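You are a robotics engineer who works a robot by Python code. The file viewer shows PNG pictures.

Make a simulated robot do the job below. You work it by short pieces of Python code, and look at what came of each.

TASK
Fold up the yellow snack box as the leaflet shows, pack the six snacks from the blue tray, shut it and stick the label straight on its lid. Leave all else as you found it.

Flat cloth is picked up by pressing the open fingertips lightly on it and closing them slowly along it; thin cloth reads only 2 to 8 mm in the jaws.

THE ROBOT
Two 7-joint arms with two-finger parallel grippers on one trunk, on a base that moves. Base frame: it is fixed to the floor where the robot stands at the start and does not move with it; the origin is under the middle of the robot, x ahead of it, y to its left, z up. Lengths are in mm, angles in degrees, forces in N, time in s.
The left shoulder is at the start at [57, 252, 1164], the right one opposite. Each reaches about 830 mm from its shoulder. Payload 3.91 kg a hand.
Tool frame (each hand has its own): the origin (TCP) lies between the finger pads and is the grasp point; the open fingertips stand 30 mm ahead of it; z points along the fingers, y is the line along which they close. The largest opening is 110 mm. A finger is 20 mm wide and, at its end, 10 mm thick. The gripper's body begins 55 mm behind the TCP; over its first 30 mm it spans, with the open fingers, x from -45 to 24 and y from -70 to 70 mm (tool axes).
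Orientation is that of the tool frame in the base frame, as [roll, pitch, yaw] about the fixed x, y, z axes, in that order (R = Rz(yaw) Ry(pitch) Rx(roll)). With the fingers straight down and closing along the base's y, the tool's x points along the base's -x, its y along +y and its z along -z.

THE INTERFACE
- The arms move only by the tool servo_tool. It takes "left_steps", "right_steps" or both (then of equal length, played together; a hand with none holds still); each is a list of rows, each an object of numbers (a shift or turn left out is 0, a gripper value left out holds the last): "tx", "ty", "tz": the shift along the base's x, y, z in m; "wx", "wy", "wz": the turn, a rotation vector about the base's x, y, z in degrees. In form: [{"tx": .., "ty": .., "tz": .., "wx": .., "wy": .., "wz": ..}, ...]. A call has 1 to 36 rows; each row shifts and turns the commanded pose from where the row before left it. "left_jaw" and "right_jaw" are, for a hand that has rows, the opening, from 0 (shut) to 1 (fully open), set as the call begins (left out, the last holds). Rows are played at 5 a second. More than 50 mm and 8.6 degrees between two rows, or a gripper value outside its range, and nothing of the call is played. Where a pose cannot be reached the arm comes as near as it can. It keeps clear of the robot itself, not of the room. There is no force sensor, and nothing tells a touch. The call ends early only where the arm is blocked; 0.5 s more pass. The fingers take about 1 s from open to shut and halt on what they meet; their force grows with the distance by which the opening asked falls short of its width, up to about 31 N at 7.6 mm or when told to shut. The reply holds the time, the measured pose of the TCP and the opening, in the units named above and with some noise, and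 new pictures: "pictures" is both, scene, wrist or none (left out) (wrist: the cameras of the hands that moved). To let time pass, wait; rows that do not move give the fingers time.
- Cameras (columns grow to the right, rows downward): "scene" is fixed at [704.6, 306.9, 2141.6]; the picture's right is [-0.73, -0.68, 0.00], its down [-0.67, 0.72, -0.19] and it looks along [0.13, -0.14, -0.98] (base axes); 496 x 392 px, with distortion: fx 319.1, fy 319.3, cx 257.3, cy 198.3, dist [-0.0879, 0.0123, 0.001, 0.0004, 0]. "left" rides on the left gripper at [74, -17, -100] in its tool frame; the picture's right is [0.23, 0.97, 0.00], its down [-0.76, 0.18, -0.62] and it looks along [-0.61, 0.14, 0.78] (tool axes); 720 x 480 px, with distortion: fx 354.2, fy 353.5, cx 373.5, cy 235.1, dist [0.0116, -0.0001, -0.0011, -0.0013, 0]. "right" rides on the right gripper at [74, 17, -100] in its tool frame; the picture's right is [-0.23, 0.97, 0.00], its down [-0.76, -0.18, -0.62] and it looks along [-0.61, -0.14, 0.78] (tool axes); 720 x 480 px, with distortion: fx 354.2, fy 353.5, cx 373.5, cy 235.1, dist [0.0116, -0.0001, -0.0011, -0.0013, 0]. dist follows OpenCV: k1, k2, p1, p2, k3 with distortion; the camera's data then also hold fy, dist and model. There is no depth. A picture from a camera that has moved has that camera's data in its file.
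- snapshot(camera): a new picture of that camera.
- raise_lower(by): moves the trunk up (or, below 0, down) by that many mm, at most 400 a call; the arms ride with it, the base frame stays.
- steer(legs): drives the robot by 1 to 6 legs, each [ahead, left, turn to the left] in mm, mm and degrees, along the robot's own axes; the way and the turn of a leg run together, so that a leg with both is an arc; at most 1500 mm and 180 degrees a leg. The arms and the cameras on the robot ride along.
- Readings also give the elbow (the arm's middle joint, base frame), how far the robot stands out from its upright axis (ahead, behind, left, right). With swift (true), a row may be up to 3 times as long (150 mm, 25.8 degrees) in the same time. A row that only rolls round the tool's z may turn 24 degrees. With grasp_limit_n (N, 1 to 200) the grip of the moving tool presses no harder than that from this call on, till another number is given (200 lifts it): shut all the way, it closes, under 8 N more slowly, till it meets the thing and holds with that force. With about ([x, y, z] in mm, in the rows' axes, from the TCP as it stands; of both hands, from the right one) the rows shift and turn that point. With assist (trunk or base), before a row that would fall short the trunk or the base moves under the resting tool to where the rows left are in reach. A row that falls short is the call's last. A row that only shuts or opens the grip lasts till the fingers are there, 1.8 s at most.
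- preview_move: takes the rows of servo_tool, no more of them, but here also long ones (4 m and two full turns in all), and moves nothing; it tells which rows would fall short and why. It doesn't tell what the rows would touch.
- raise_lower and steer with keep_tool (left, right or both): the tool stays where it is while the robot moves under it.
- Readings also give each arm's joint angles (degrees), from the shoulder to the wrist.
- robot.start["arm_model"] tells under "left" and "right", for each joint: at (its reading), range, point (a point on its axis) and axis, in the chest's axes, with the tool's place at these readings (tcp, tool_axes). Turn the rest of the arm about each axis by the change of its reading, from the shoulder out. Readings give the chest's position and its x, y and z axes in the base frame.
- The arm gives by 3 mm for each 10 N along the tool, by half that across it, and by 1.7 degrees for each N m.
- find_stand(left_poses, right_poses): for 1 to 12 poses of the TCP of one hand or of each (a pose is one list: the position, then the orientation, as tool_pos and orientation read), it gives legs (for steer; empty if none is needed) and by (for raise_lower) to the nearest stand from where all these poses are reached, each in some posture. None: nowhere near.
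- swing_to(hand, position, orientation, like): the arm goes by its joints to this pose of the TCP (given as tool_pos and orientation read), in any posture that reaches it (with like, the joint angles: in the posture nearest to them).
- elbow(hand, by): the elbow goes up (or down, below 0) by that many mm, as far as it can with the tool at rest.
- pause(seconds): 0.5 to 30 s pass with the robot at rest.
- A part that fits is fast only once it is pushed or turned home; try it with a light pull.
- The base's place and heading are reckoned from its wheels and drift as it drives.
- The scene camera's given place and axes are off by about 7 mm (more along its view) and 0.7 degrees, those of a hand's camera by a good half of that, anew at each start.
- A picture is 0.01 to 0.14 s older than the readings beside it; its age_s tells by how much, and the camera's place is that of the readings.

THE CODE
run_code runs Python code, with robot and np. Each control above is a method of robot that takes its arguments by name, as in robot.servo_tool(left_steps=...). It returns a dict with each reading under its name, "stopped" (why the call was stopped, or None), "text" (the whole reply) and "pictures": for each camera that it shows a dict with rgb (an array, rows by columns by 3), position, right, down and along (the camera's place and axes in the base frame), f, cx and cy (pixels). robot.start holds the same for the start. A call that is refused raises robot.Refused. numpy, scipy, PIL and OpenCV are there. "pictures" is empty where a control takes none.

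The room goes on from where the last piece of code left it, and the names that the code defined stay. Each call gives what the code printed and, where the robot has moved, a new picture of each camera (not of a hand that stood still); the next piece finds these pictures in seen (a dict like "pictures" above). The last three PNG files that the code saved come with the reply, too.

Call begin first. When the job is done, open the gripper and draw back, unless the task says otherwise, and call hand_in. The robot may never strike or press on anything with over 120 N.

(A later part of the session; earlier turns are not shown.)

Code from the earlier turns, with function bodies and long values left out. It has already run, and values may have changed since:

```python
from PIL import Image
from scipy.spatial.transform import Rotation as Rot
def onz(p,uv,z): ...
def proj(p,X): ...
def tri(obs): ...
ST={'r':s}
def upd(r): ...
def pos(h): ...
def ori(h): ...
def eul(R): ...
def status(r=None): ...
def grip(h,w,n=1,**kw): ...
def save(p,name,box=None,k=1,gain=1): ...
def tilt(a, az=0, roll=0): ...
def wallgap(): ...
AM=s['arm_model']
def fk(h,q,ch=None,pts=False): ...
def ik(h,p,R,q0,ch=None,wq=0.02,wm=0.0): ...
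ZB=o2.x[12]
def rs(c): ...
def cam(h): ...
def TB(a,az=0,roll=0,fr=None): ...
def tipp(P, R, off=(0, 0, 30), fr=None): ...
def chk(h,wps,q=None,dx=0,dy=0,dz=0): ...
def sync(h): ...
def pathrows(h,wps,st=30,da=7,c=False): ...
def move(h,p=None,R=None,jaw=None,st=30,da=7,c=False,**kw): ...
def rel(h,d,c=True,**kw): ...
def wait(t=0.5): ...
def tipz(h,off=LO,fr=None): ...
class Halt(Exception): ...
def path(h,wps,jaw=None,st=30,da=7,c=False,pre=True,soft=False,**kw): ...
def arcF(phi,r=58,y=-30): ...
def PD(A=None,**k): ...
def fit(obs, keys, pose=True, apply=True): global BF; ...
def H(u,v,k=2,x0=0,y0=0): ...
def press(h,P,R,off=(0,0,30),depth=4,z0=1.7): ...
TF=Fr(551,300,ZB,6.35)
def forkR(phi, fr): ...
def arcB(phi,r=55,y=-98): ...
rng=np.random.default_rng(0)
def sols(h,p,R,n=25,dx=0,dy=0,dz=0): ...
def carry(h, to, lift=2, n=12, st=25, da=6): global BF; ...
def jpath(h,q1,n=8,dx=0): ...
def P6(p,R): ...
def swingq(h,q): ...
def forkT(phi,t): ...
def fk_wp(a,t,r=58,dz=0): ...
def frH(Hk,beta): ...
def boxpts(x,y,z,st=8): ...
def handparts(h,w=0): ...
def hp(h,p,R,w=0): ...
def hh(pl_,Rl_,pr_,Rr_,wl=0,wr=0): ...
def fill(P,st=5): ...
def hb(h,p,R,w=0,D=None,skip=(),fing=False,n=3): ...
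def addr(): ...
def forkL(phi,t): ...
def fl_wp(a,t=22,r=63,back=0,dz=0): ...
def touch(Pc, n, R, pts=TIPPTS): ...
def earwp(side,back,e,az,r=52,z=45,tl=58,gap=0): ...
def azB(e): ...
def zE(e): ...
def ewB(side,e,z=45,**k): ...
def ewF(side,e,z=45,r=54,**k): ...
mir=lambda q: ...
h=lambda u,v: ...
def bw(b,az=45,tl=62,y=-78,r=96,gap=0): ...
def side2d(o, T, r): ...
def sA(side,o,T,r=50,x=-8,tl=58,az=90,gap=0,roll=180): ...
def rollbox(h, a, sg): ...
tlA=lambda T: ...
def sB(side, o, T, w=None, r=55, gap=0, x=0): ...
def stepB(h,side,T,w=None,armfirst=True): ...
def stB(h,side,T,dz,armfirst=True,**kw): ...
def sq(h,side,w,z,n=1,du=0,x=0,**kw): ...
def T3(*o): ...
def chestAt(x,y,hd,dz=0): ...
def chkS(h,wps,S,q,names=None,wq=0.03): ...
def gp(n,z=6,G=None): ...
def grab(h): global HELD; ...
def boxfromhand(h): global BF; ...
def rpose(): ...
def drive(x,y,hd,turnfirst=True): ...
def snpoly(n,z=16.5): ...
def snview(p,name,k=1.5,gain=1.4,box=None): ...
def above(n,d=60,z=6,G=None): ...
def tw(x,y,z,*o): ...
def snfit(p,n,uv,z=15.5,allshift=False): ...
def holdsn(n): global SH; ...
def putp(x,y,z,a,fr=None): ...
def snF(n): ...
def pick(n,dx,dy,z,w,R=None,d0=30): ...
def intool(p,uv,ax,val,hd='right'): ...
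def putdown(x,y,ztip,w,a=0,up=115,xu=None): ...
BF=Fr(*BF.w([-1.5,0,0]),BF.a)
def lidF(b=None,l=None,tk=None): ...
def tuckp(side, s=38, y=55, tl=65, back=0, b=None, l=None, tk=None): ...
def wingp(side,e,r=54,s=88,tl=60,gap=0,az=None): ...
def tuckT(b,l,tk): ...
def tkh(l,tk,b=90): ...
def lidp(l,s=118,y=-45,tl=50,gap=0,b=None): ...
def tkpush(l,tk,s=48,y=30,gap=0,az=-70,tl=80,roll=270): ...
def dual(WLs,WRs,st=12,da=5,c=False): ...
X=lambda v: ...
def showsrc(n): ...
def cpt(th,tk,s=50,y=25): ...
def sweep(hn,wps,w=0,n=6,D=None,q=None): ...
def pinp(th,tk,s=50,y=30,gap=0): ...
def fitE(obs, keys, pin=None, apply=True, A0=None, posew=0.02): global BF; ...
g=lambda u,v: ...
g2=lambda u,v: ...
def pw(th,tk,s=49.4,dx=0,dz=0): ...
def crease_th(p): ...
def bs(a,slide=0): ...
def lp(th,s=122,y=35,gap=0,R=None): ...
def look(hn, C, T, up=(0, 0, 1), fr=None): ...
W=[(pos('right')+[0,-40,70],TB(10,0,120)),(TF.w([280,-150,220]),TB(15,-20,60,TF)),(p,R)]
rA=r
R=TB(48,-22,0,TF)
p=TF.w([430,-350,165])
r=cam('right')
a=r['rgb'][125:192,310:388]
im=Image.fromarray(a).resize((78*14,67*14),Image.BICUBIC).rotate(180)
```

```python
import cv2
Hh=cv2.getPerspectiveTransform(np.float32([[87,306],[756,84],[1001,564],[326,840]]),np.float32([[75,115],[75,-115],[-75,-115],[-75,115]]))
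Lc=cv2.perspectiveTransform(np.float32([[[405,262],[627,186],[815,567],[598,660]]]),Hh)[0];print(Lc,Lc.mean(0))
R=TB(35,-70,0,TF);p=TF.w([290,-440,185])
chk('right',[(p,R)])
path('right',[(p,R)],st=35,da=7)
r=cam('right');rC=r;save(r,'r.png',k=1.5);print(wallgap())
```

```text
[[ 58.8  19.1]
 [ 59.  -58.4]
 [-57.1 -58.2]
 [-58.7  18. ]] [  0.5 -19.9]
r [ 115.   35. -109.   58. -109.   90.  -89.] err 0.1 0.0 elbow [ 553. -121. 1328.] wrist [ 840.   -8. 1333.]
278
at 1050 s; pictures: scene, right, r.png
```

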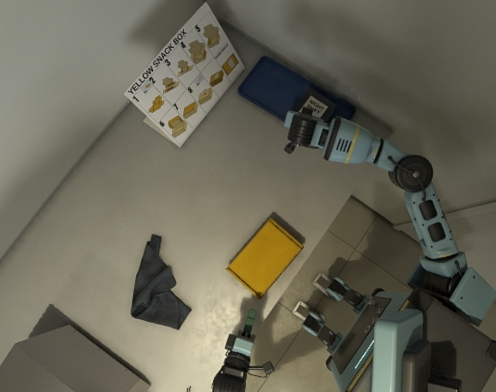

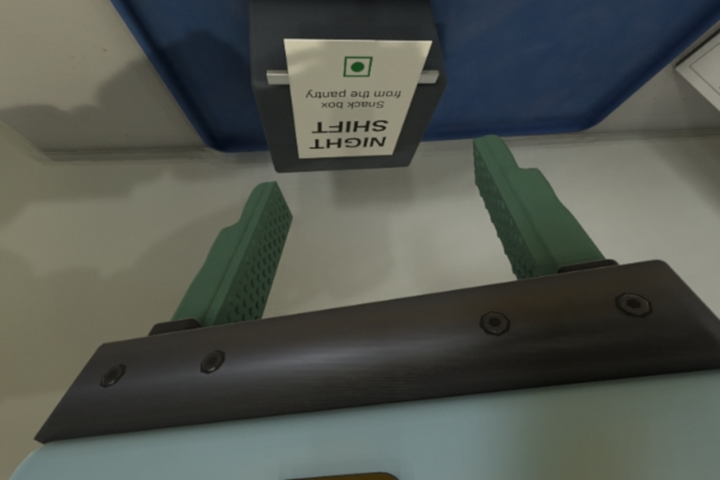

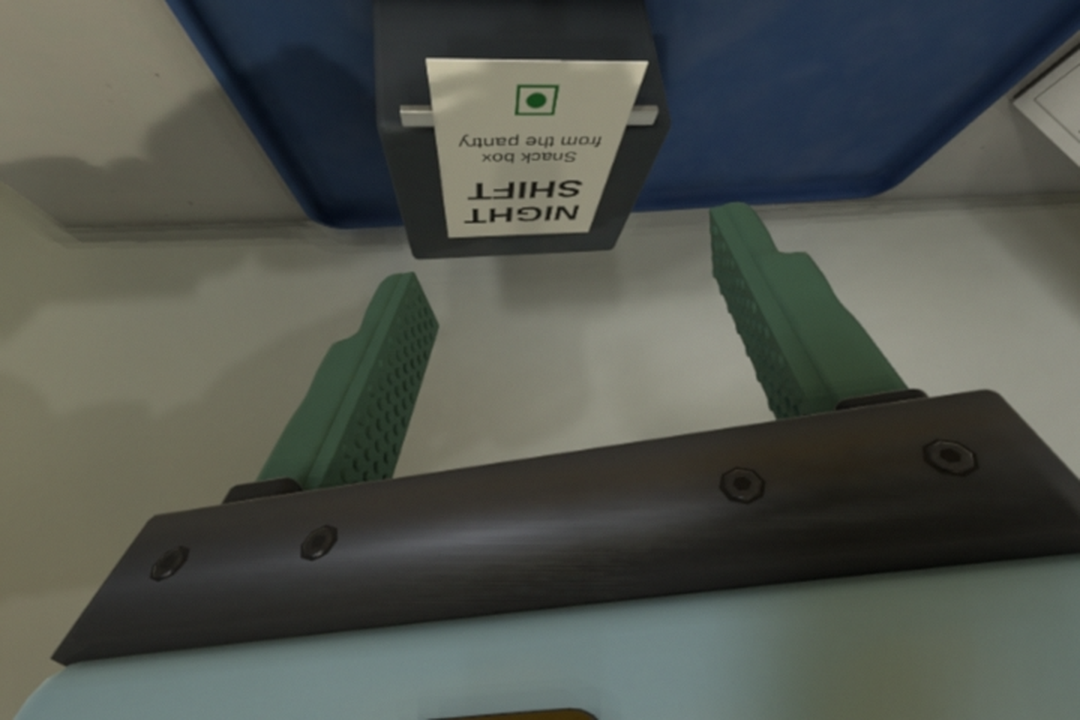

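```python
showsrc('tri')
ptsA={'bl':(71,224),'br':(258,298),'tr':(179,379),'tl':(16,333),'barL':(21,234),'barR':(263,322),'logo':(160,282)}
ptsC={'bl':(426,58),'br':(648,61),'tr':(588,232),'tl':(448,238),'barL':(400,106),'barR':(657,106),'logo':(537,100)}
LB={}
for k in ptsA:
    o=tri([(rA,h(*ptsA[k])),(rC,h(*ptsC[k]))])
    X=o[0] if isinstance(o,tuple) else o
    LB[k]=X;print(k,TF.l(X).round(1),o[1] if isinstance(o,tuple) else '')
print(np.linalg.norm(LB['bl']-LB['br']),np.linalg.norm(LB['bl']-LB['tl']),np.linalg.norm(LB['tr']-LB['br']),np.linalg.norm(LB['tl']-LB['tr']))
save(rA,'z.png',box=(0,80,220,280),k=5,gain=1.4)
```

```text
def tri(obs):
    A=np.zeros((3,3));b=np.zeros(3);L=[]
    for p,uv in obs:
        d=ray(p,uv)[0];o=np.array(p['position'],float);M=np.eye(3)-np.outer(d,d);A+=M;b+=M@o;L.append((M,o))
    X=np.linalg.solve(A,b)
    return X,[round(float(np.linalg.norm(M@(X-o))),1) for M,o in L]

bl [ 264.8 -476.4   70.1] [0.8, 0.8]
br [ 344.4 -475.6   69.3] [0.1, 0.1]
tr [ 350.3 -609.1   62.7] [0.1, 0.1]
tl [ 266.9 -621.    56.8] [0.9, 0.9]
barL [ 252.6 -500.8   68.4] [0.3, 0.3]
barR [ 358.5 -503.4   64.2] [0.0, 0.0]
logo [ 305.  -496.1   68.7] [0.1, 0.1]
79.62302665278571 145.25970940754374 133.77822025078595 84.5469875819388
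at 1050 s; pictures: z.png
```

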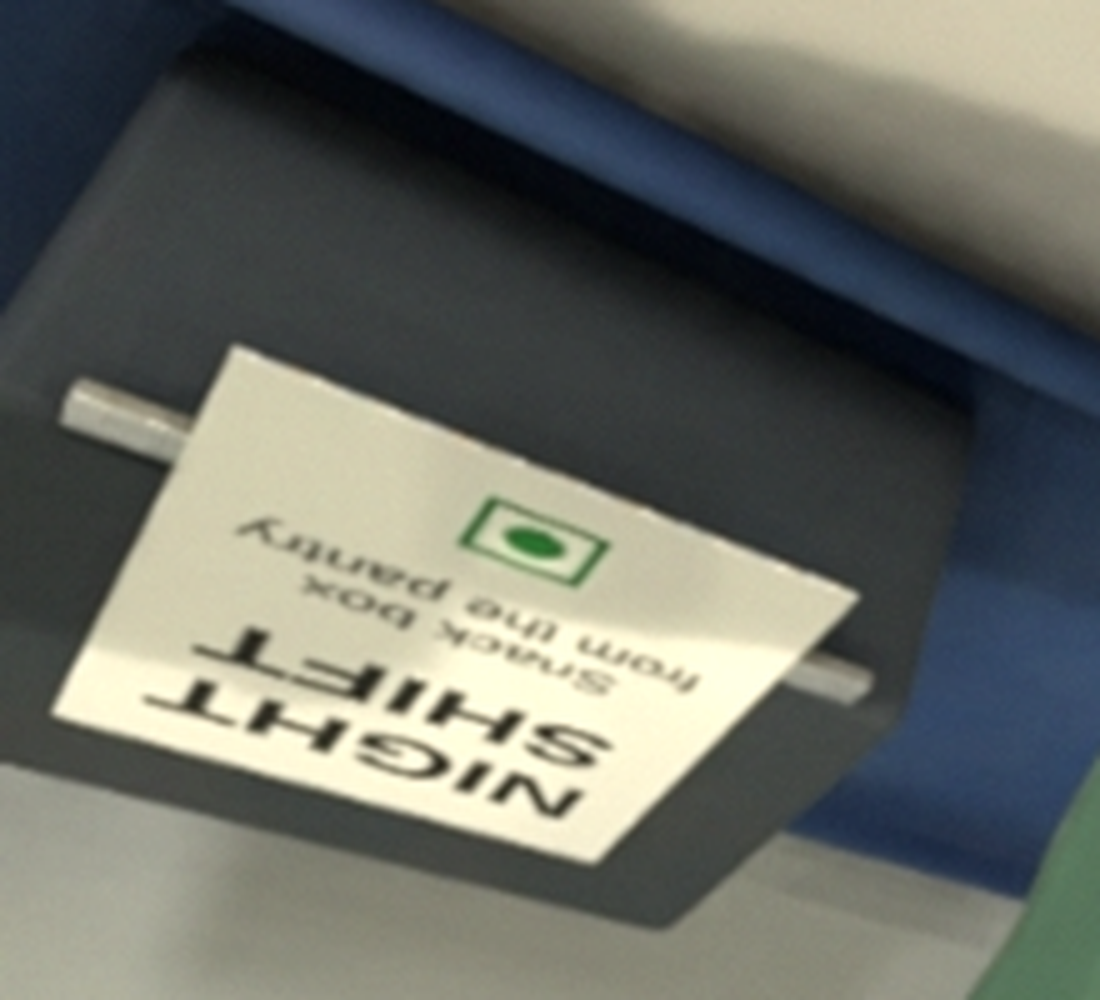

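```python
R=TB(25,-70,0,TF)
path('right',[(TF.w([375,-455,175]),R)],st=35); rD=cam('right')
path('right',[(TF.w([215,-455,175]),R)],st=35); rE=cam('right')
save(rD,'d.png',k=1.5);save(rE,'e.png',k=1.5);print(wallgap())
for roll in (90,270):
    R=TB(88,-90,roll,TF);print(roll,R.as_matrix().round(1)[:,:2].T)
    for dx in (0,80):
        print('dx',dx);sols('right',TF.w([303,-455,80]),R,dx=dx)
```

```text
Traceback (most recent call last):
  File "code213", line 3, in <module>
    path('right',[(TF.w([375,-455,175]),R)],st=35); rD=cam('right')
    ~~~~^^^^^^^^^^^^^^^^^^^^^^^^^^^^^^^^^^^^^^^^^^
  File "code22", line 7, in path
    CMD[h]=old;raise Halt('preview: '+t)
               ^^^^^^^^^^^^^^^^^^^^^^^^^
Halt: preview: right hand would fall short: row 2, 3 (row 2: the arm is stretched; short by 13.0 mm and 2.0 degrees; no clear posture reaches the last pose from here; it does with the base 100.0 mm ahead and 0.0 to the left; with assist the robot looks for a place from which the rows are in reach)
at 1050 s; pictures: scene
```

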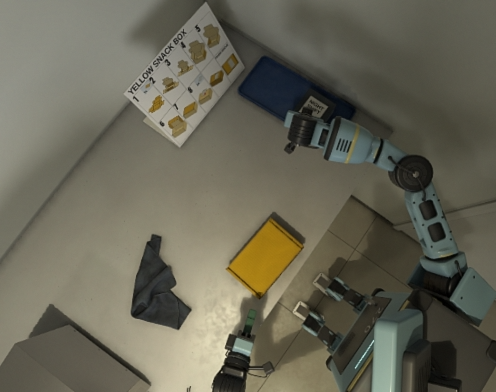

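```python
R=TB(28,-70,0,TF)
path('right',[(TF.w([190,-450,175]),R)],st=35); rE=cam('right')
save(rE,'e.png',k=1.5);print(wallgap())
for roll in (90,270):
    R=TB(88,-90,roll,TF);print(roll,R.as_matrix().round(1)[:,:2].T)
    for dx in (0,80):
        print('dx',dx);sols('right',TF.w([303,-455,80]),R,dx=dx)
```

```text
193
90 [[ 1.   0.1 -0. ]
 [ 0.  -0.   1. ]]
dx 0
dx 80
[ 50.   1.   1.  62. -88. -89. 165.] margin 7 elbow [ 578.   44. 1030.]
[  98.   25. -129.   62.   41. -114. -141.] margin 1 elbow [ 656.  -65. 1241.]
[ 50.  -2.   5.  62.  88.  87. -15.] margin 21 elbow [ 577.   55. 1031.]
[ 103.  -18.  142.   62.  128.  -67. -137.] margin 5 elbow [ 644.  142. 1263.]
270 [[-1.  -0.1  0. ]
 [-0.   0.  -1. ]]
dx 0
dx 80
[ 102.   22. -140.   62. -129.  110. -137.] margin 5 elbow [ 660.  -49. 1258.]
[ 50.  -1.   5.  63.  89.  87. 165.] margin 7 elbow [ 577.   53. 1031.]
[102. -19. 140.  62. 130. -66.  42.] margin 4 elbow [ 643.  146. 1259.]
[  98.   25. -129.   62.   40. -114.   38.] margin 1 elbow [ 655.  -66. 1240.]
[ 50.   1.   1.  62. -87. -90. -15.] margin 24 elbow [ 578.   42. 1030.]
at 1052 s; pictures: scene, right, e.png
```

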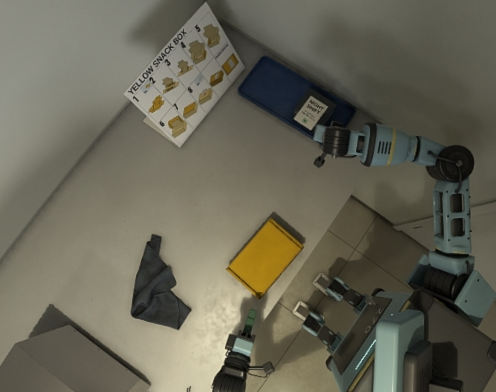

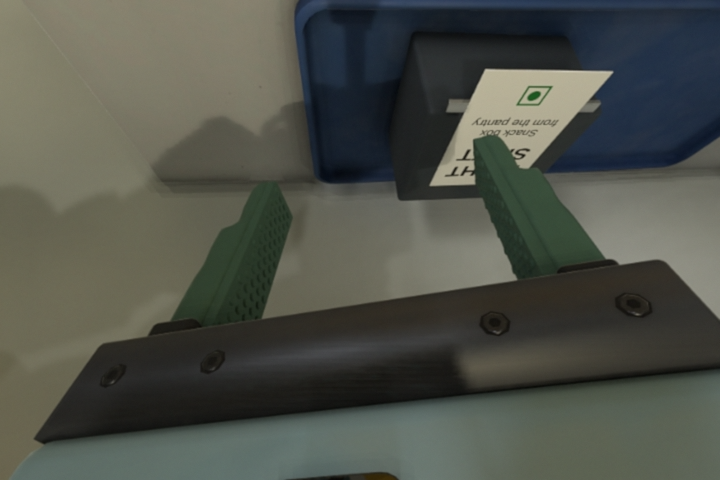

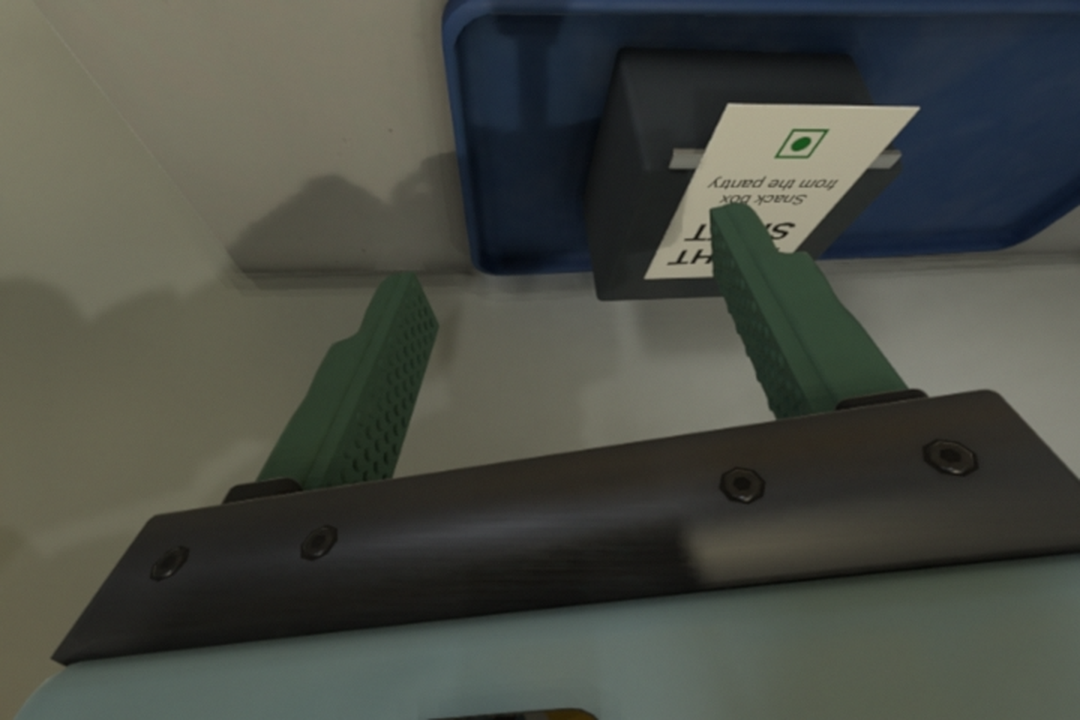

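```python
ptsE={'bl':(728,103),'br':(920,107),'tl':(645,279),'barL':(673,149),'barR':(901,151),'logo':(801,144)}
for k in ptsE:
    for nm,ob in [('CE',[(rC,h(*ptsC[k])),(rE,h(*ptsE[k]))]),('AE',[(rA,h(*ptsA[k])),(rE,h(*ptsE[k]))])]:
        X,e=tri(ob);print(k,nm,TF.l(X).round(1),e)
        if nm=='CE': LB[k]=X
print(np.linalg.norm(LB['bl']-LB['br']),np.linalg.norm(LB['bl']-LB['tl']))
for z in (72,76,80):
    print(z,[TF.l(np.ravel(onz(rC,h(*ptsC[k]),ZB+z))).round(1)[:2] for k in ['bl','br','tr','tl']],[TF.l(np.ravel(onz(rE,h(*ptsE[k]),ZB+z))).round(1)[:2] for k in ['bl','br','tl']])
```

```text
bl CE [ 264.1 -469.    77. ] [0.7, 0.7]
bl AE [ 265.5 -470.6   74.1] [0.1, 0.1]
br CE [ 340.3 -467.4   77.1] [0.6, 0.6]
br AE [ 342.3 -468.4   74.6] [0.3, 0.3]
tl CE [ 266.1 -581.8   78.8] [0.6, 0.6]
tl AE [ 267.8 -586.    74.6] [0.7, 0.7]
barL CE [ 252.9 -494.    73.7] [0.7, 0.7]
barL AE [ 253.2 -494.2   72.5] [0.1, 0.1]
barR CE [ 352.1 -490.6   75.2] [0.6, 0.6]
barR AE [ 355.3 -492.8   71.6] [0.4, 0.4]
logo CE [ 302.9 -486.4   77.1] [0.6, 0.6]
logo AE [ 303.9 -487.1   75.1] [0.3, 0.3]
76.26445915159715 112.79796584733478
72 [array([ 264. , -474.7]), array([ 343.1, -473. ]), array([ 345.7, -593.1]), array([ 266.1, -594.8])] [array([ 266.8, -472.2]), array([ 345.6, -470.8]), array([ 270. , -591.4])]
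76 [array([ 264.1, -470.8]), array([ 341.2, -469.2]), array([ 343.7, -586.2]), array([ 266.1, -587.9])] [array([ 264.3, -468.9]), array([ 341. , -467.5]), array([ 267.5, -585. ])]
80 [array([ 264.2, -467. ]), array([ 339.2, -465.5]), array([ 341.7, -579.3]), array([ 266.2, -580.9])] [array([ 261.8, -465.6]), array([ 336.5, -464.2]), array([ 264.9, -578.6])]
at 1052 s; pictures: none, as the robot has not moved
```

```python
def solsS(hn,p,R,S,n=20):
    ch=chestAt(*S);rg=np.array(AM[hn]['range'],float);out=[]
    for i in range(n):
        q=rng.uniform(rg[:,0],rg[:,1]);q,e,a=ik(hn,np.array(p,float),R,q,ch,wq=0.001,wm=6)
        if e<2 and a<1 and not any(np.abs(q-o).max()<15 for o in out): out.append(q)
    for q in out:
        P=fk(hn,q,ch,True)[2];print('  ',q.round(),'margin %.0f'%np.min(np.minimum(q-rg[:,0],rg[:,1]-q)),'elbow',TF.l(P[3]).round(),'wrist',TF.l(P[5]).round())
    return out
qn=np.array(ST['r']['right_joint angles']);print(qn)
for az in (-55,-70):
  for roll in (90,270):
    R=TB(89,az,roll,TF);p=tipp([303,-483,76.5],R,fr=TF)
    for S in [(-335,0,0),(-280,0,0),(-280,0,-20)]:
        print(az,roll,S);solsS('right',p,R,S,14)
```

```text
[ 124.6   51.9 -116.9   86.5 -101.1   91.1  -79. ]
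-55 90 (-335, 0, 0)
   [ 42.   5.   2.  76. -71. -54. 155.] margin 17 elbow [-122. -282.    5.] wrist [ 177. -303.   80.]
   [ 42.   8.  -2.  76. 112.  57. -24.] margin 31 elbow [-123. -297.    6.] wrist [ 177. -303.   80.]
   [ 103.   33. -135.   76. -162.   89.   39.] margin 2 elbow [ -40. -418.  267.] wrist [ 177. -303.   80.]
   [ 104.  -21.  136.   76.   85.  -41. -101.] margin 2 elbow [ -12. -153.  273.] wrist [ 177. -303.   80.]
   [  91.   40. -111.   76.    2.  -91. -153.] margin 19 elbow [ -61. -444.  218.] wrist [ 177. -303.   80.]
-55 90 (-280, 0, 0)
   [ 33.  16.  -8.  91. 121.  67. -26.] margin 39 elbow [-114. -339.  -16.] wrist [ 177. -303.   80.]
   [111. -21. 146.  91.  71. -49. -89.] margin 1 elbow [  39. -149.  310.] wrist [ 177. -303.   80.]
   [  90.   48. -111.   91.   -1.  -99. -153.] margin 16 elbow [ -34. -480.  220.] wrist [ 177. -303.   80.]
   [ 107.   39. -139.   91. -163.   97.   44.] margin 1 elbow [  -3. -445.  286.] wrist [ 177. -303.   80.]
-55 90 (-280, 0, -20)
   [  91.   16. -113.   65.    3.  -84. -154.] margin 18 elbow [ -81. -411.  211.] wrist [ 177. -303.   80.]
   [ 51.   1. -27.  65. 118.  61. -16.] margin 24 elbow [-129. -317.   38.] wrist [ 177. -303.   80.]
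   [ 101.   10. -134.   65. -160.   82.   38.] margin 4 elbow [ -62. -386.  257.] wrist [ 177. -303.   81.]
   [ 50.  -1. -22.  65. -66. -58. 163.] margin 9 elbow [-128. -303.   34.] wrist [ 177. -303.   80.]
-55 270 (-335, 0, 0)
   [ 43.  17. -15.  76. -58. -66. -19.] margin 40 elbow [-123. -343.   18.] wrist [ 177. -303.   80.]
   [104. -21. 136.  76.  85. -41.  79.] margin 2 elbow [ -12. -153.  274.] wrist [ 177. -303.   80.]
   [ 105.   31. -140.   76. -159.   88. -138.] margin 5 elbow [ -36. -409.  277.] wrist [ 177. -303.   80.]
   [ 61.  38. -61.  76. -27. -86.   3.] margin 29 elbow [ -99. -438.  110.] wrist [ 177. -303.   80.]
   [ 42.   2.   7.  76. 106.  51. 153.] margin 19 elbow [-120. -266.    5.] wrist [ 177. -303.   81.]
-55 270 (-280, 0, 0)
   [ 33.   2.   7.  91. 112.  53. 146.] margin 25 elbow [-111. -267.  -26.] wrist [ 177. -303.   80.]
   [ 109.   37. -142.   91. -161.   96. -134.] margin 3 elbow [   1. -438.  294.] wrist [ 177. -303.   80.]
   [ 36.  26. -21.  91. -50. -76. -19.] margin 39 elbow [-110. -390.    8.] wrist [ 177. -303.   80.]
   [111. -21. 146.  91.  71. -49.  91.] margin 1 elbow [  39. -150.  311.] wrist [ 177. -303.   80.]
-55 270 (-280, 0, -20)
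   [ 49.  -4. -17.  65. 110.  55. 161.] margin 11 elbow [-128. -288.   31.] wrist [ 177. -303.   81.]
   [ 58.  11. -48.  65. -46. -71.  -7.] margin 34 elbow [-125. -368.   67.] wrist [ 177. -303.   80.]
   [ 102.    8. -138.   65. -157.   81. -140.] margin 7 elbow [ -59. -378.  265.] wrist [ 177. -303.   80.]
-70 90 (-335, 0, 0)
   [  98.   24. -133.   58. -150.   94.   35.] margin 14 elbow [ -17. -366.  245.] wrist [ 228. -276.   80.]
   [ 52.   4.  -3.  58. 100.  71. -13.] margin 27 elbow [ -79. -274.   45.] wrist [ 228. -276.   80.]
   [ 52.   5.  -4.  58. -79. -71. 167.] margin 5 elbow [ -79. -277.   45.] wrist [ 228. -276.   80.]
   [  90.   28. -113.   58.   14.  -98. -153.] margin 17 elbow [ -29. -386.  212.] wrist [ 228. -276.   80.]
   [  99.  -18.  135.   58.  117.  -51. -132.] margin 5 elbow [  -7. -169.  249.] wrist [ 228. -276.   80.]
-70 90 (-280, 0, 0)
   [106. -22. 142.  78. -76.  50.  64.] margin 1 elbow [  40. -145.  287.] wrist [ 228. -276.   80.]
   [ 41.   4.  -2.  78. -77. -72. 158.] margin 14 elbow [ -71. -277.    1.] wrist [ 228. -276.   80.]
   [ 107.  -21.  143.   78.  102.  -51. -116.] margin 2 elbow [  41. -148.  290.] wrist [ 228. -277.   80.]
   [ 104.   30. -137.   78. -149.  103.   42.] margin 10 elbow [  23. -402.  274.] wrist [ 228. -276.   80.]
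   [  95.   36. -119.   78.   17. -107. -147.] margin 8 elbow [   8. -427.  236.] wrist [ 228. -276.   80.]
   [ 41.   5.  -2.  78. 103.  73. -22.] margin 28 elbow [ -71. -279.    2.] wrist [ 228. -276.   80.]
-70 90 (-280, 0, -20)
   [  94.   -0. -130.   42. -152.   86.   29.] margin 12 elbow [ -43. -328.  219.] wrist [ 228. -276.   80.]
   [ 62.  -6. -30.  42. 112.  74.  -4.] margin 17 elbow [ -81. -288.   91.] wrist [ 228. -276.   80.]
   [  86.    4. -107.   42.    6.  -89. -159.] margin 13 elbow [ -54. -343.  187.] wrist [ 228. -276.   80.]
-70 270 (-335, 0, 0)
   [ 53.  10. -13.  58. -70. -77. -11.] margin 33 elbow [ -78. -302.   50.] wrist [ 228. -276.   80.]
   [ 63.  25. -53.  58. -36. -93.   1.] margin 22 elbow [ -65. -373.  102.] wrist [ 228. -276.   80.]
   [ 99. -19. 133.  58. 119. -50.  48.] margin 4 elbow [  -8. -166.  246.] wrist [ 228. -276.   80.]
-70 270 (-280, 0, 0)
   [ 41.   9.  -8.  78. -72. -77. -20.] margin 32 elbow [ -71. -301.    5.] wrist [ 228. -276.   80.]
   [ 41.   2.   2.  78. 100.  70. 158.] margin 14 elbow [ -70. -264.    1.] wrist [ 228. -276.   81.]
   [ 106.   29. -141.   78. -145.  102. -135.] margin 6 elbow [  26. -394.  282.] wrist [ 228. -276.   80.]
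   [ 106.  -22.  142.   78.  -76.   50. -116.] margin 1 elbow [  40. -145.  287.] wrist [ 228. -276.   80.]
   [107. -22. 143.  78. 103. -51.  64.] margin 1 elbow [  41. -147.  288.] wrist [ 228. -277.   80.]
   [ 51.  29. -40.  78. -44. -97.  -8.] margin 18 elbow [ -56. -397.   58.] wrist [ 228. -277.   80.]
   [  59.   35.  -57.   78.  -31. -103.    0.] margin 12 elbow [ -43. -424.   96.] wrist [ 228. -277.   80.]
-70 270 (-280, 0, -20)
   [ 68.   1. -54.  42. -44. -82.   2.] margin 24 elbow [ -76. -321.  113.] wrist [ 228. -276.   80.]
   [  95.   -1. -134.   42. -148.   86. -149.] margin 13 elbow [ -42. -325.  223.] wrist [ 228. -276.   80.]
at 1052 s; pictures: none, as the robot has not moved
```

```python
LA=-89.0   # label long-axis azimuth in TF (bottom->top)
RP=TB(89,-56,90,TF)
pP=tipp([303,-483,76.5],RP,fr=TF)
S0=tuple(rpose())
q0=np.array([91,40,-111,76,2,-91,-153.])
back=-RP.apply([0,0,1])
pUp=TF.w([200,-280,270]);RUp=TB(70,-30,90,TF)
q1=chkS('right',[(pP,RP),(pP+back*50,RP),(pP+back*70+[0,0,100],RP),(pUp,RUp)],S0,q0)
# place
Rpl=BF.R*Rot.from_euler('y',10,degrees=True)*tilt(89,33,90)
ppl=tipp([-45,-20,96],Rpl)
for S in [S0,(-420,0,0),(-420,60,0)]:
    print(S);chkS('right',[(ppl+[0,0,80],Rpl),(ppl,Rpl)],S,q1)
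qa=chk('right',[(TF.w([200,-280,270]),TB(30,-40,20,TF))])
for t in np.linspace(0,1,9):
    q=qa+(q1-qa)*t;tt,Rt,P=fk('right',q,None,True) if True else None
    print(TF.l(tt).round(),TF.l(P[3]).round(),TF.l(P[5]).round())
```

```text
0 [  91.   40. -111.   75.    3.  -92. -153.] err 0.1 0.0 elbow [ -58. -441.  218.] gap 241 ext 544
1 [  92.   39. -114.   84.    5. -101. -151.] err 0.1 0.0 elbow [ -55. -438.  225.] gap 244 ext 516
2 [ 110.   40. -122.   95.   17. -105. -154.] err 0.1 0.0 elbow [ -59. -442.  307.] gap 240 ext 478
3 [ 133.   42. -120.  117.   42.  -90. -164.] err 0.1 0.0 elbow [-103. -452.  405.] gap 230 ext 387
(np.float64(-335.8884227041035), np.float64(0.6538297557180274), np.float64(0.35000000000000053))
0 [ 118.   29. -122.  143.   -1.  -79. -149.] err 0.8 0.0 elbow [ -39. -390.  353.] gap 292 ext 261
1 [ 101.   29. -124.  138.  -17.  -81. -152.] err 0.2 0.0 elbow [ -26. -391.  264.] gap 291 ext 288
(-420, 0, 0)
0 [ 118.   31. -121.  128.   -2.  -62. -149.] err 0.1 0.0 elbow [-128. -401.  349.] gap 281 ext 337
1 [ 104.   30. -122.  123.  -15.  -65. -149.] err 0.1 0.0 elbow [-115. -397.  277.] gap 285 ext 358
(-420, 60, 0)
0 [ 117.   44. -122.  131.   -6.  -55. -153.] err 0.1 0.0 elbow [-166. -404.  332.] gap 278 ext 319
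1 [ 102.   43. -121.  127.  -20.  -57. -152.] err 0.1 0.0 elbow [-153. -400.  265.] gap 282 ext 341
r [ 130.   39. -106.   92.  -96.   93.  -71.] err 0.0 0.0 elbow [ 513. -146. 1396.] wrist [ 702.   96. 1427.]
[ 200. -280.  270.] [ -87. -439.  404.] [ 127. -219.  435.]
[ 192. -185.  249.] [ -89. -441.  404.] [ 119. -214.  422.]
[ 175. -101.  267.] [ -90. -443.  404.] [ 110. -209.  410.]
[171. -49. 313.] [ -92. -445.  405.] [ 101. -205.  397.]
[189. -40. 361.] [ -94. -447.  405.] [  92. -202.  385.]
[222. -72. 384.] [ -96. -449.  405.] [  81. -199.  372.]
[ 250. -134.  370.] [ -98. -451.  406.] [  71. -197.  360.]
[ 247. -210.  325.] [-100. -453.  406.] [  60. -195.  348.]
[ 202. -284.  272.] [-102. -455.  406.] [  48. -194.  336.]
at 1052 s; pictures: none, as the robot has not moved
```

```python
path('right',[(TF.w([200,-280,270]),TB(30,-40,20,TF))],st=45,da=8)
status()
try:
    rr=swingq('right',q1);print(rr['stopped'])
except robot.Refused as e: print('refused',e)
sync('right');status();print(wallgap())
```

```text
left [586.4, 466.1, 1198.8] [-122.0, 0.3, -154.6] w 0.1 q [68.7, 64.6, -46.3, 127.5, 103.6, -53.8, 74.6] el [314.7, 820.0, 1192.3]
right [781.8, 44.5, 1261.8] [168.8, 28.1, 123.4] w 79.5 q [131.0, 38.3, -107.5, 92.1, -94.9, 92.9, -70.8] el [514.3, -142.3, 1397.5]
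stopped None base [217.2, 263.5, 6.7] chest [206.2, 261.0, 1257.5] t 1053.4
None
left [586.3, 466.6, 1199.2] [-121.9, 0.4, -154.8] w 0.1 q [69.5, 65.0, -47.3, 127.5, 103.9, -53.3, 74.4] el [313.8, 823.1, 1194.2]
right [784.2, 41.3, 1257.3] [110.3, 0.1, 66.2] w 79.5 q [132.2, 42.2, -118.8, 117.1, 41.4, -90.6, -164.3] el [500.7, -163.5, 1387.1]
stopped None base [217.2, 263.5, 6.7] chest [206.0, 261.5, 1257.6] t 1058.7
236
at 1059 s; pictures: scene, right
```

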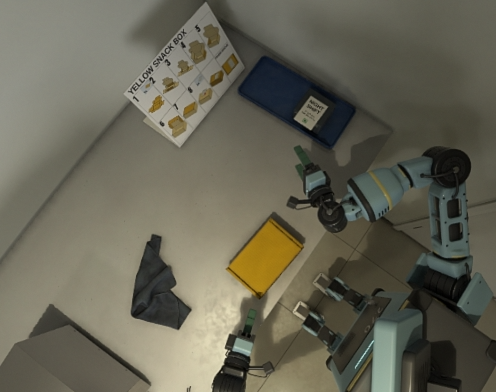

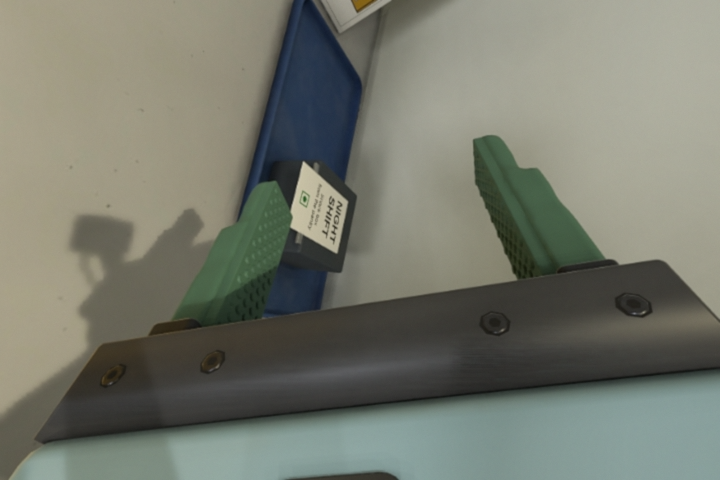

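```python
grip('right',30)
W=[(pP+back*60+[0,0,100],RP),(pP+back*45+[0,0,25],RP)]
sweep('right',W,30,2)
path('right',W,st=35,da=7)
sync('right');move('right',*W[-1],c=True)
status()
r=cam('right');rF=r
def mark(p,pts,name,box=None,k=2,gain=1):
    from PIL import ImageDraw
    box=box or (0,0,p['rgb'].shape[1],p['rgb'].shape[0])
    im=Image.fromarray(np.clip(p['rgb']*float(gain),0,255).astype(np.uint8)).crop(box);im=im.resize((int(im.width*k),int(im.height*k)),Image.LANCZOS);d=ImageDraw.Draw(im)
    for X in pts:
        u,v=proj(p,np.array(X,float))[0];u=(u+.5-box[0])*k-.5;v=(v+.5-box[1])*k-.5
        d.line([u-6,v,u+6,v],fill=(255,0,255));d.line([u,v-6,u,v+6],fill=(255,0,255))
    im.save(name)
LC=[TF.w(x) for x in [(264.2,-469.5,76.5),(341,-468,76.5),(343.5,-584,76.5),(266.5,-585.5,76.5)]]
mark(r,LC,'r.png',box=(200,0,520,320),k=3)
```

```text
[ 816.  -18. 1214.] [(154, 'body', 'oR'), (155, 'wrist', 'oR')]
[ 847.  -78. 1171.] [(101, 'wrist', 'oR'), (106, 'wrist', 'iR')]
[ 852.  -84. 1133.] [(84, 'wrist', 'oR'), (90, 'wrist', 'eBR')]
[ 857.  -89. 1095.] [(78, 'wrist', 'oR'), (82, 'wrist', 'eBR')]
r [ 112.   39. -125.   94.   18. -103. -153.] err 0.1 0.0 elbow [ 543. -147. 1304.] wrist [ 724.   67. 1174.]
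r [  99.   39. -118.   87.    9. -101. -151.] err 0.1 0.0 elbow [ 548. -145. 1242.] wrist [ 734.   55. 1099.]
left [586.4, 466.5, 1198.8] [-122.0, 0.3, -154.7] w 0.1 q [69.5, 65.0, -47.4, 127.5, 103.9, -53.3, 74.4] el [313.8, 823.1, 1194.2]
right [856.2, -90.7, 1095.7] [91.0, -0.1, 40.4] w 30.6 q [106.6, 34.9, -132.1, 87.1, 18.7, -99.2, -142.7] el [556.5, -124.0, 1276.4]
stopped None base [217.2, 263.5, 6.7] chest [206.0, 261.4, 1257.6] t 1062.0
at 1063 s; pictures: scene, right, r.png
```

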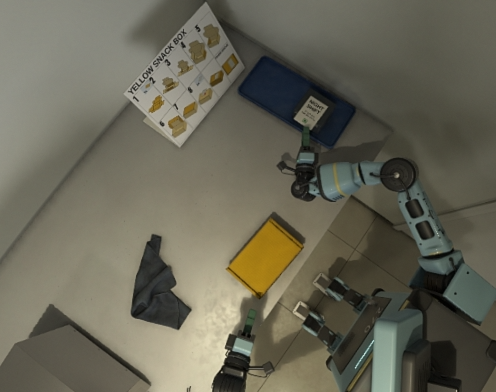

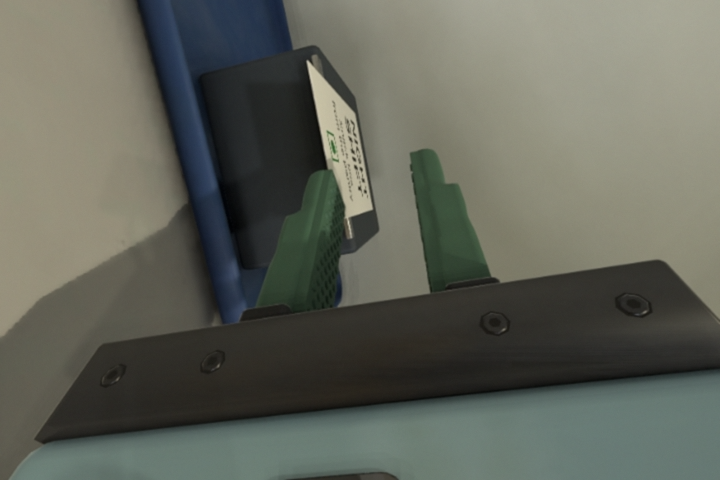

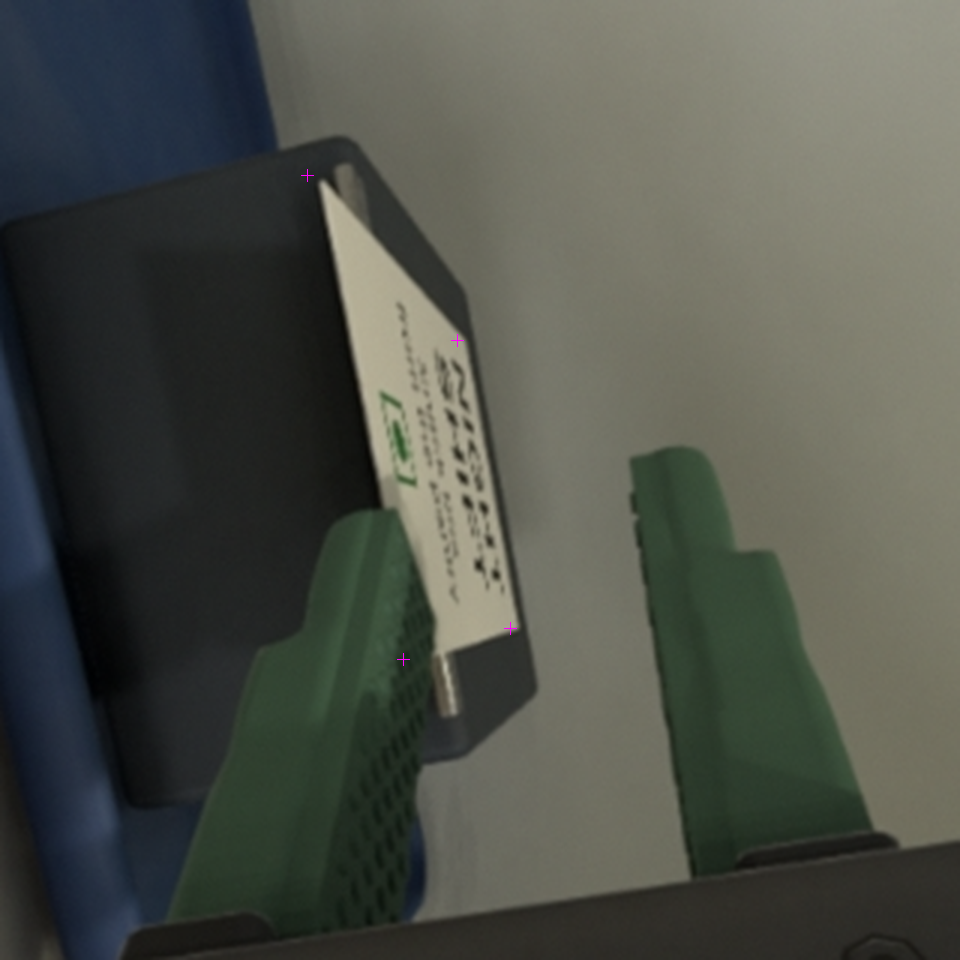

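```python
g=lambda u,v:H(u,v,3,200,0)
ptsF={'br':(321,179),'tr':(466,341),'tl':(519,629),'logo':(400,440),'barR':(336,168),'barL':(440,716)}
for k in ptsF:
    ob=[(rF,g(*ptsF[k])),(rC,h(*ptsC[k]))]+([(rE,h(*ptsE[k]))] if k in ptsE else [])
    X,e=tri(ob);print(k,TF.l(X).round(1),e)
pP=tipp([303,-479,79],RP,fr=TF)
move('right',pP+back*30,RP,st=12,c=True)
print(TF.l(pos('right')+ori('right').apply([0,0,30])))
r=cam('right');rG=r
LC=[TF.w(x) for x in [(264.2,-468,79),(340.5,-466.5,79),(342.5,-581,79),(266.2,-582.5,79)]]
mark(r,LC,'r.png',box=(200,0,520,320),k=3)
```

```text
br [ 339.3 -466.2   78.6] [0.3, 0.6, 0.9]
tr [ 342.  -580.7   79.2] [0.1, 0.1]
tl [ 266.  -581.1   79.2] [0.1, 0.6, 0.7]
logo [ 302.  -484.8   78.9] [0.4, 0.7, 0.9]
barR [ 351.4 -490.    75.8] [0.3, 0.6, 0.6]
barL [ 252.6 -492.9   74.9] [0.3, 0.7, 0.8]
[ 287.1 -455.5   78.7]
at 1064 s; pictures: scene, right, r.png
```

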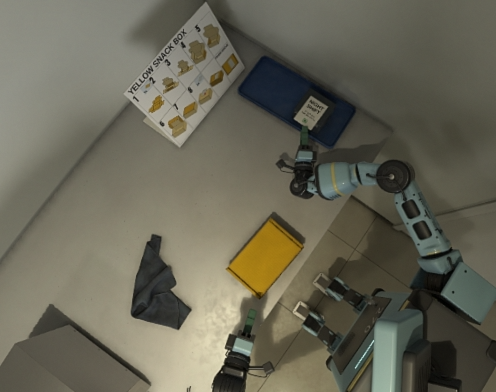

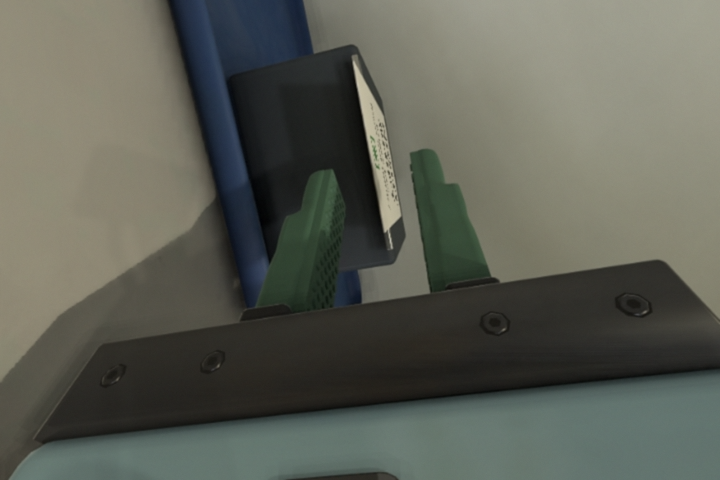

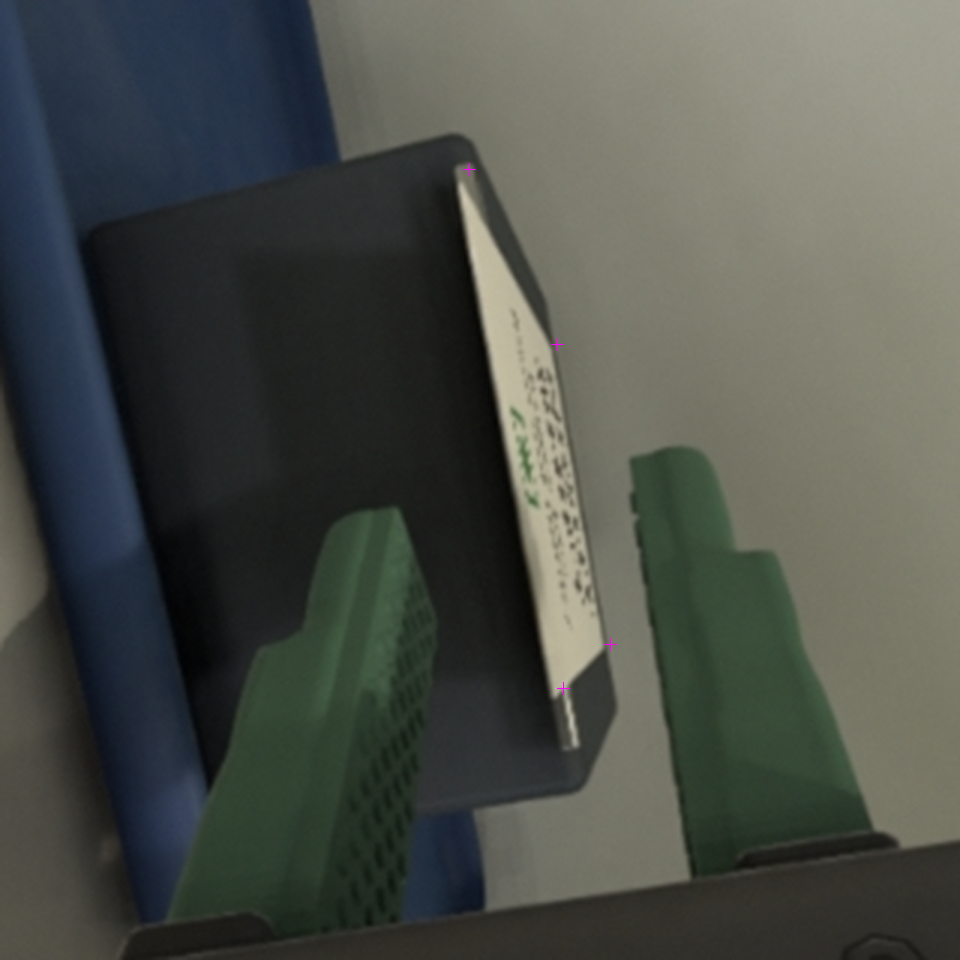

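```python
RP=TB(90,-56,90,TF)
pP=tipp([302.5,-479,78.6],RP,fr=TF)
grip('right',16)
move('right',pP,RP,st=8,c=True)
print(TF.l(pos('right')+ori('right').apply([0,0,30])),eul(ori('right')))
r=cam('right');rH=r
LC=[TF.w(x) for x in [(264.2,-468,78.3),(340.5,-466.5,78.3),(342.5,-581,78.3),(266.2,-582.5,78.3)]]
mark(r,LC,'r.png',box=(200,0,520,320),k=3)
```

```text
[ 301.3 -481.5   76.6] [89.99999999999999, 0.0, 39.99999999999999]
at 1066 s; pictures: scene, right, r.png
```

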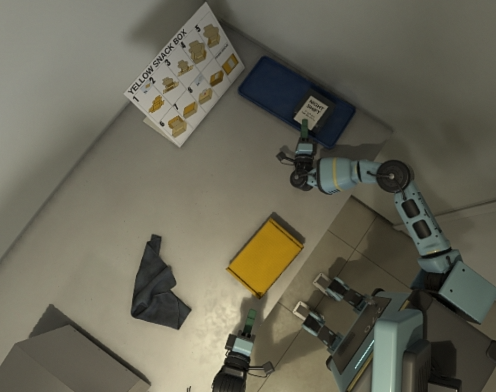

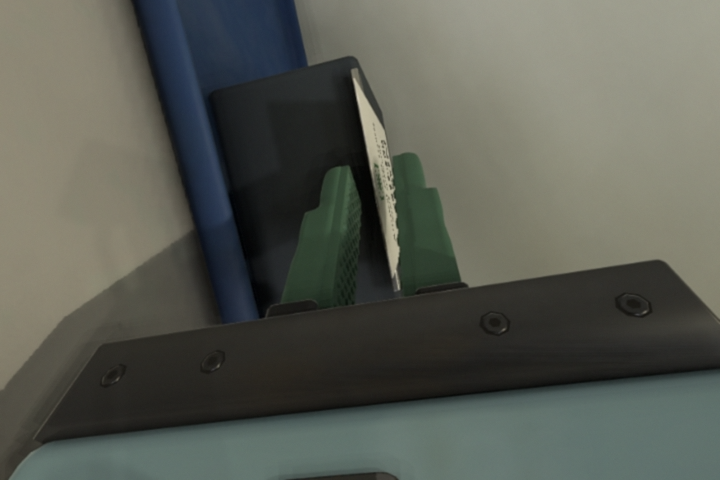

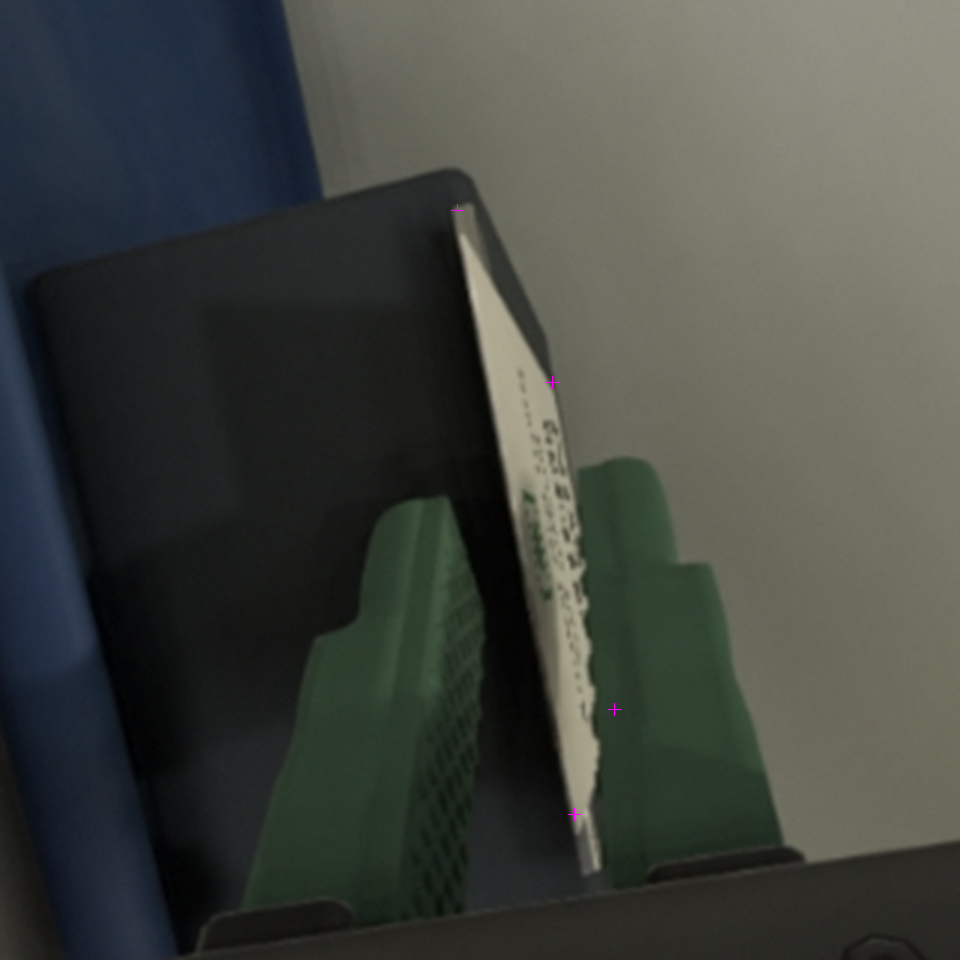

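```python
def meas(hn,n=4):
    P=[];Rs=[]
    for i in range(n):
        upd(robot.snapshot(camera='scene')) if False else wait(0.5)
        P.append(pos(hn));Rs.append(ori(hn))
    return np.mean(P,0),Rot.concatenate(Rs).mean()
pm,Rm=meas('right',2);print(TF.l(pm+Rm.apply([0,0,30])))
sync('right');move('right',pP+TF.R.apply([0,-1.5,0]),RP,c=True)
pm,Rm=meas('right',2);print(TF.l(pm+Rm.apply([0,0,30])))
dz=78.6-TF.l(pm+Rm.apply([0,0,30]))[2]
if abs(dz)>0.8:
    rel('right',[0,0,dz]);pm,Rm=meas('right',2);print(TF.l(pm+Rm.apply([0,0,30])))
r=cam('right');mark(r,LC,'r0.png',box=(250,40,470,320),k=3)
```

```text
[ 301.2 -481.1   76.6]
[ 302.7 -479.5   79.2]
at 1069 s; pictures: scene, r0.png
```

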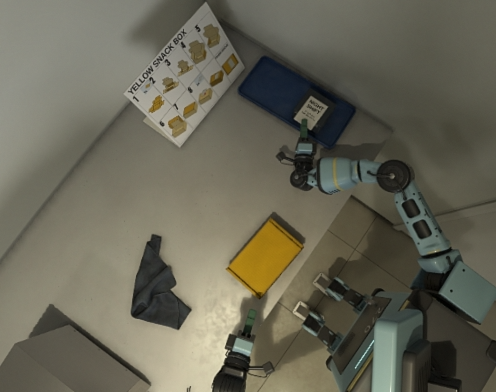

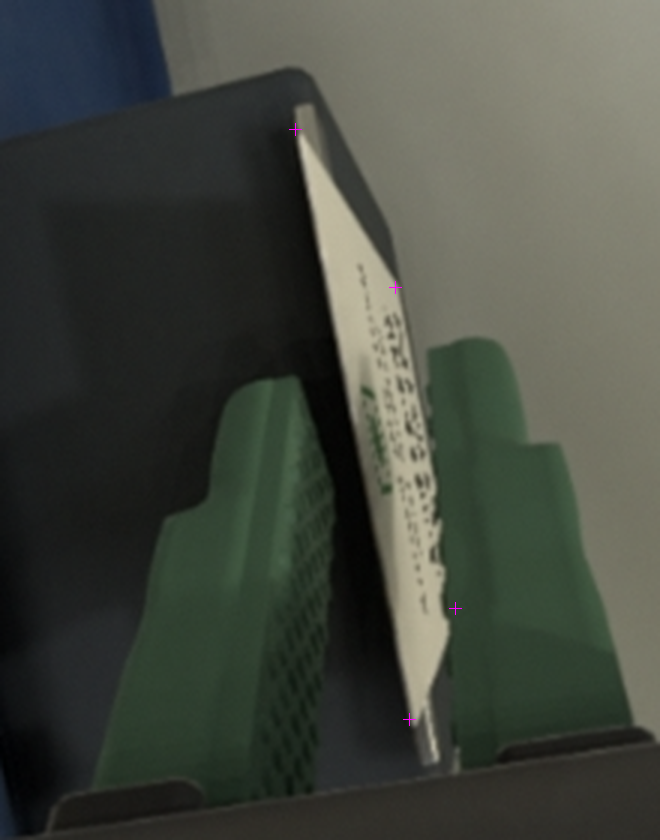

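```python
rel('right',TF.R.apply([0,-2,0]))
grip('right',0,n=3)
pm,Rm=meas('right',2);print(TF.l(pm+Rm.apply([0,0,30])));status()
r=cam('right');mark(r,LC,'r0.png',box=(250,40,470,320),k=3)
LT=[Rm.inv().apply(x-pm) for x in LC];print(np.round(LT,1))
```

```text
[ 303.8 -481.    79.6]
left [586.3, 466.6, 1198.8] [-122.0, 0.3, -154.7] w 0.1 q [69.4, 64.9, -47.4, 127.4, 103.9, -53.3, 74.4] el [313.8, 823.1, 1194.2]
right [886.6, -121.8, 1072.1] [90.0, 0.0, 40.7] w 0.0 q [99.6, 36.0, -127.4, 76.3, 12.5, -91.8, -144.8] el [551.8, -131.0, 1244.5]
stopped None base [217.2, 263.6, 6.7] chest [205.8, 261.5, 1257.8] t 1071.9
[[-25.3  -1.3  -3.1]
 [ 38.5  -1.3  38.7]
 [-24.5  -1.3 134.3]
 [-88.3  -1.3  92.5]]
at 1072 s; pictures: scene, right, r0.png
```

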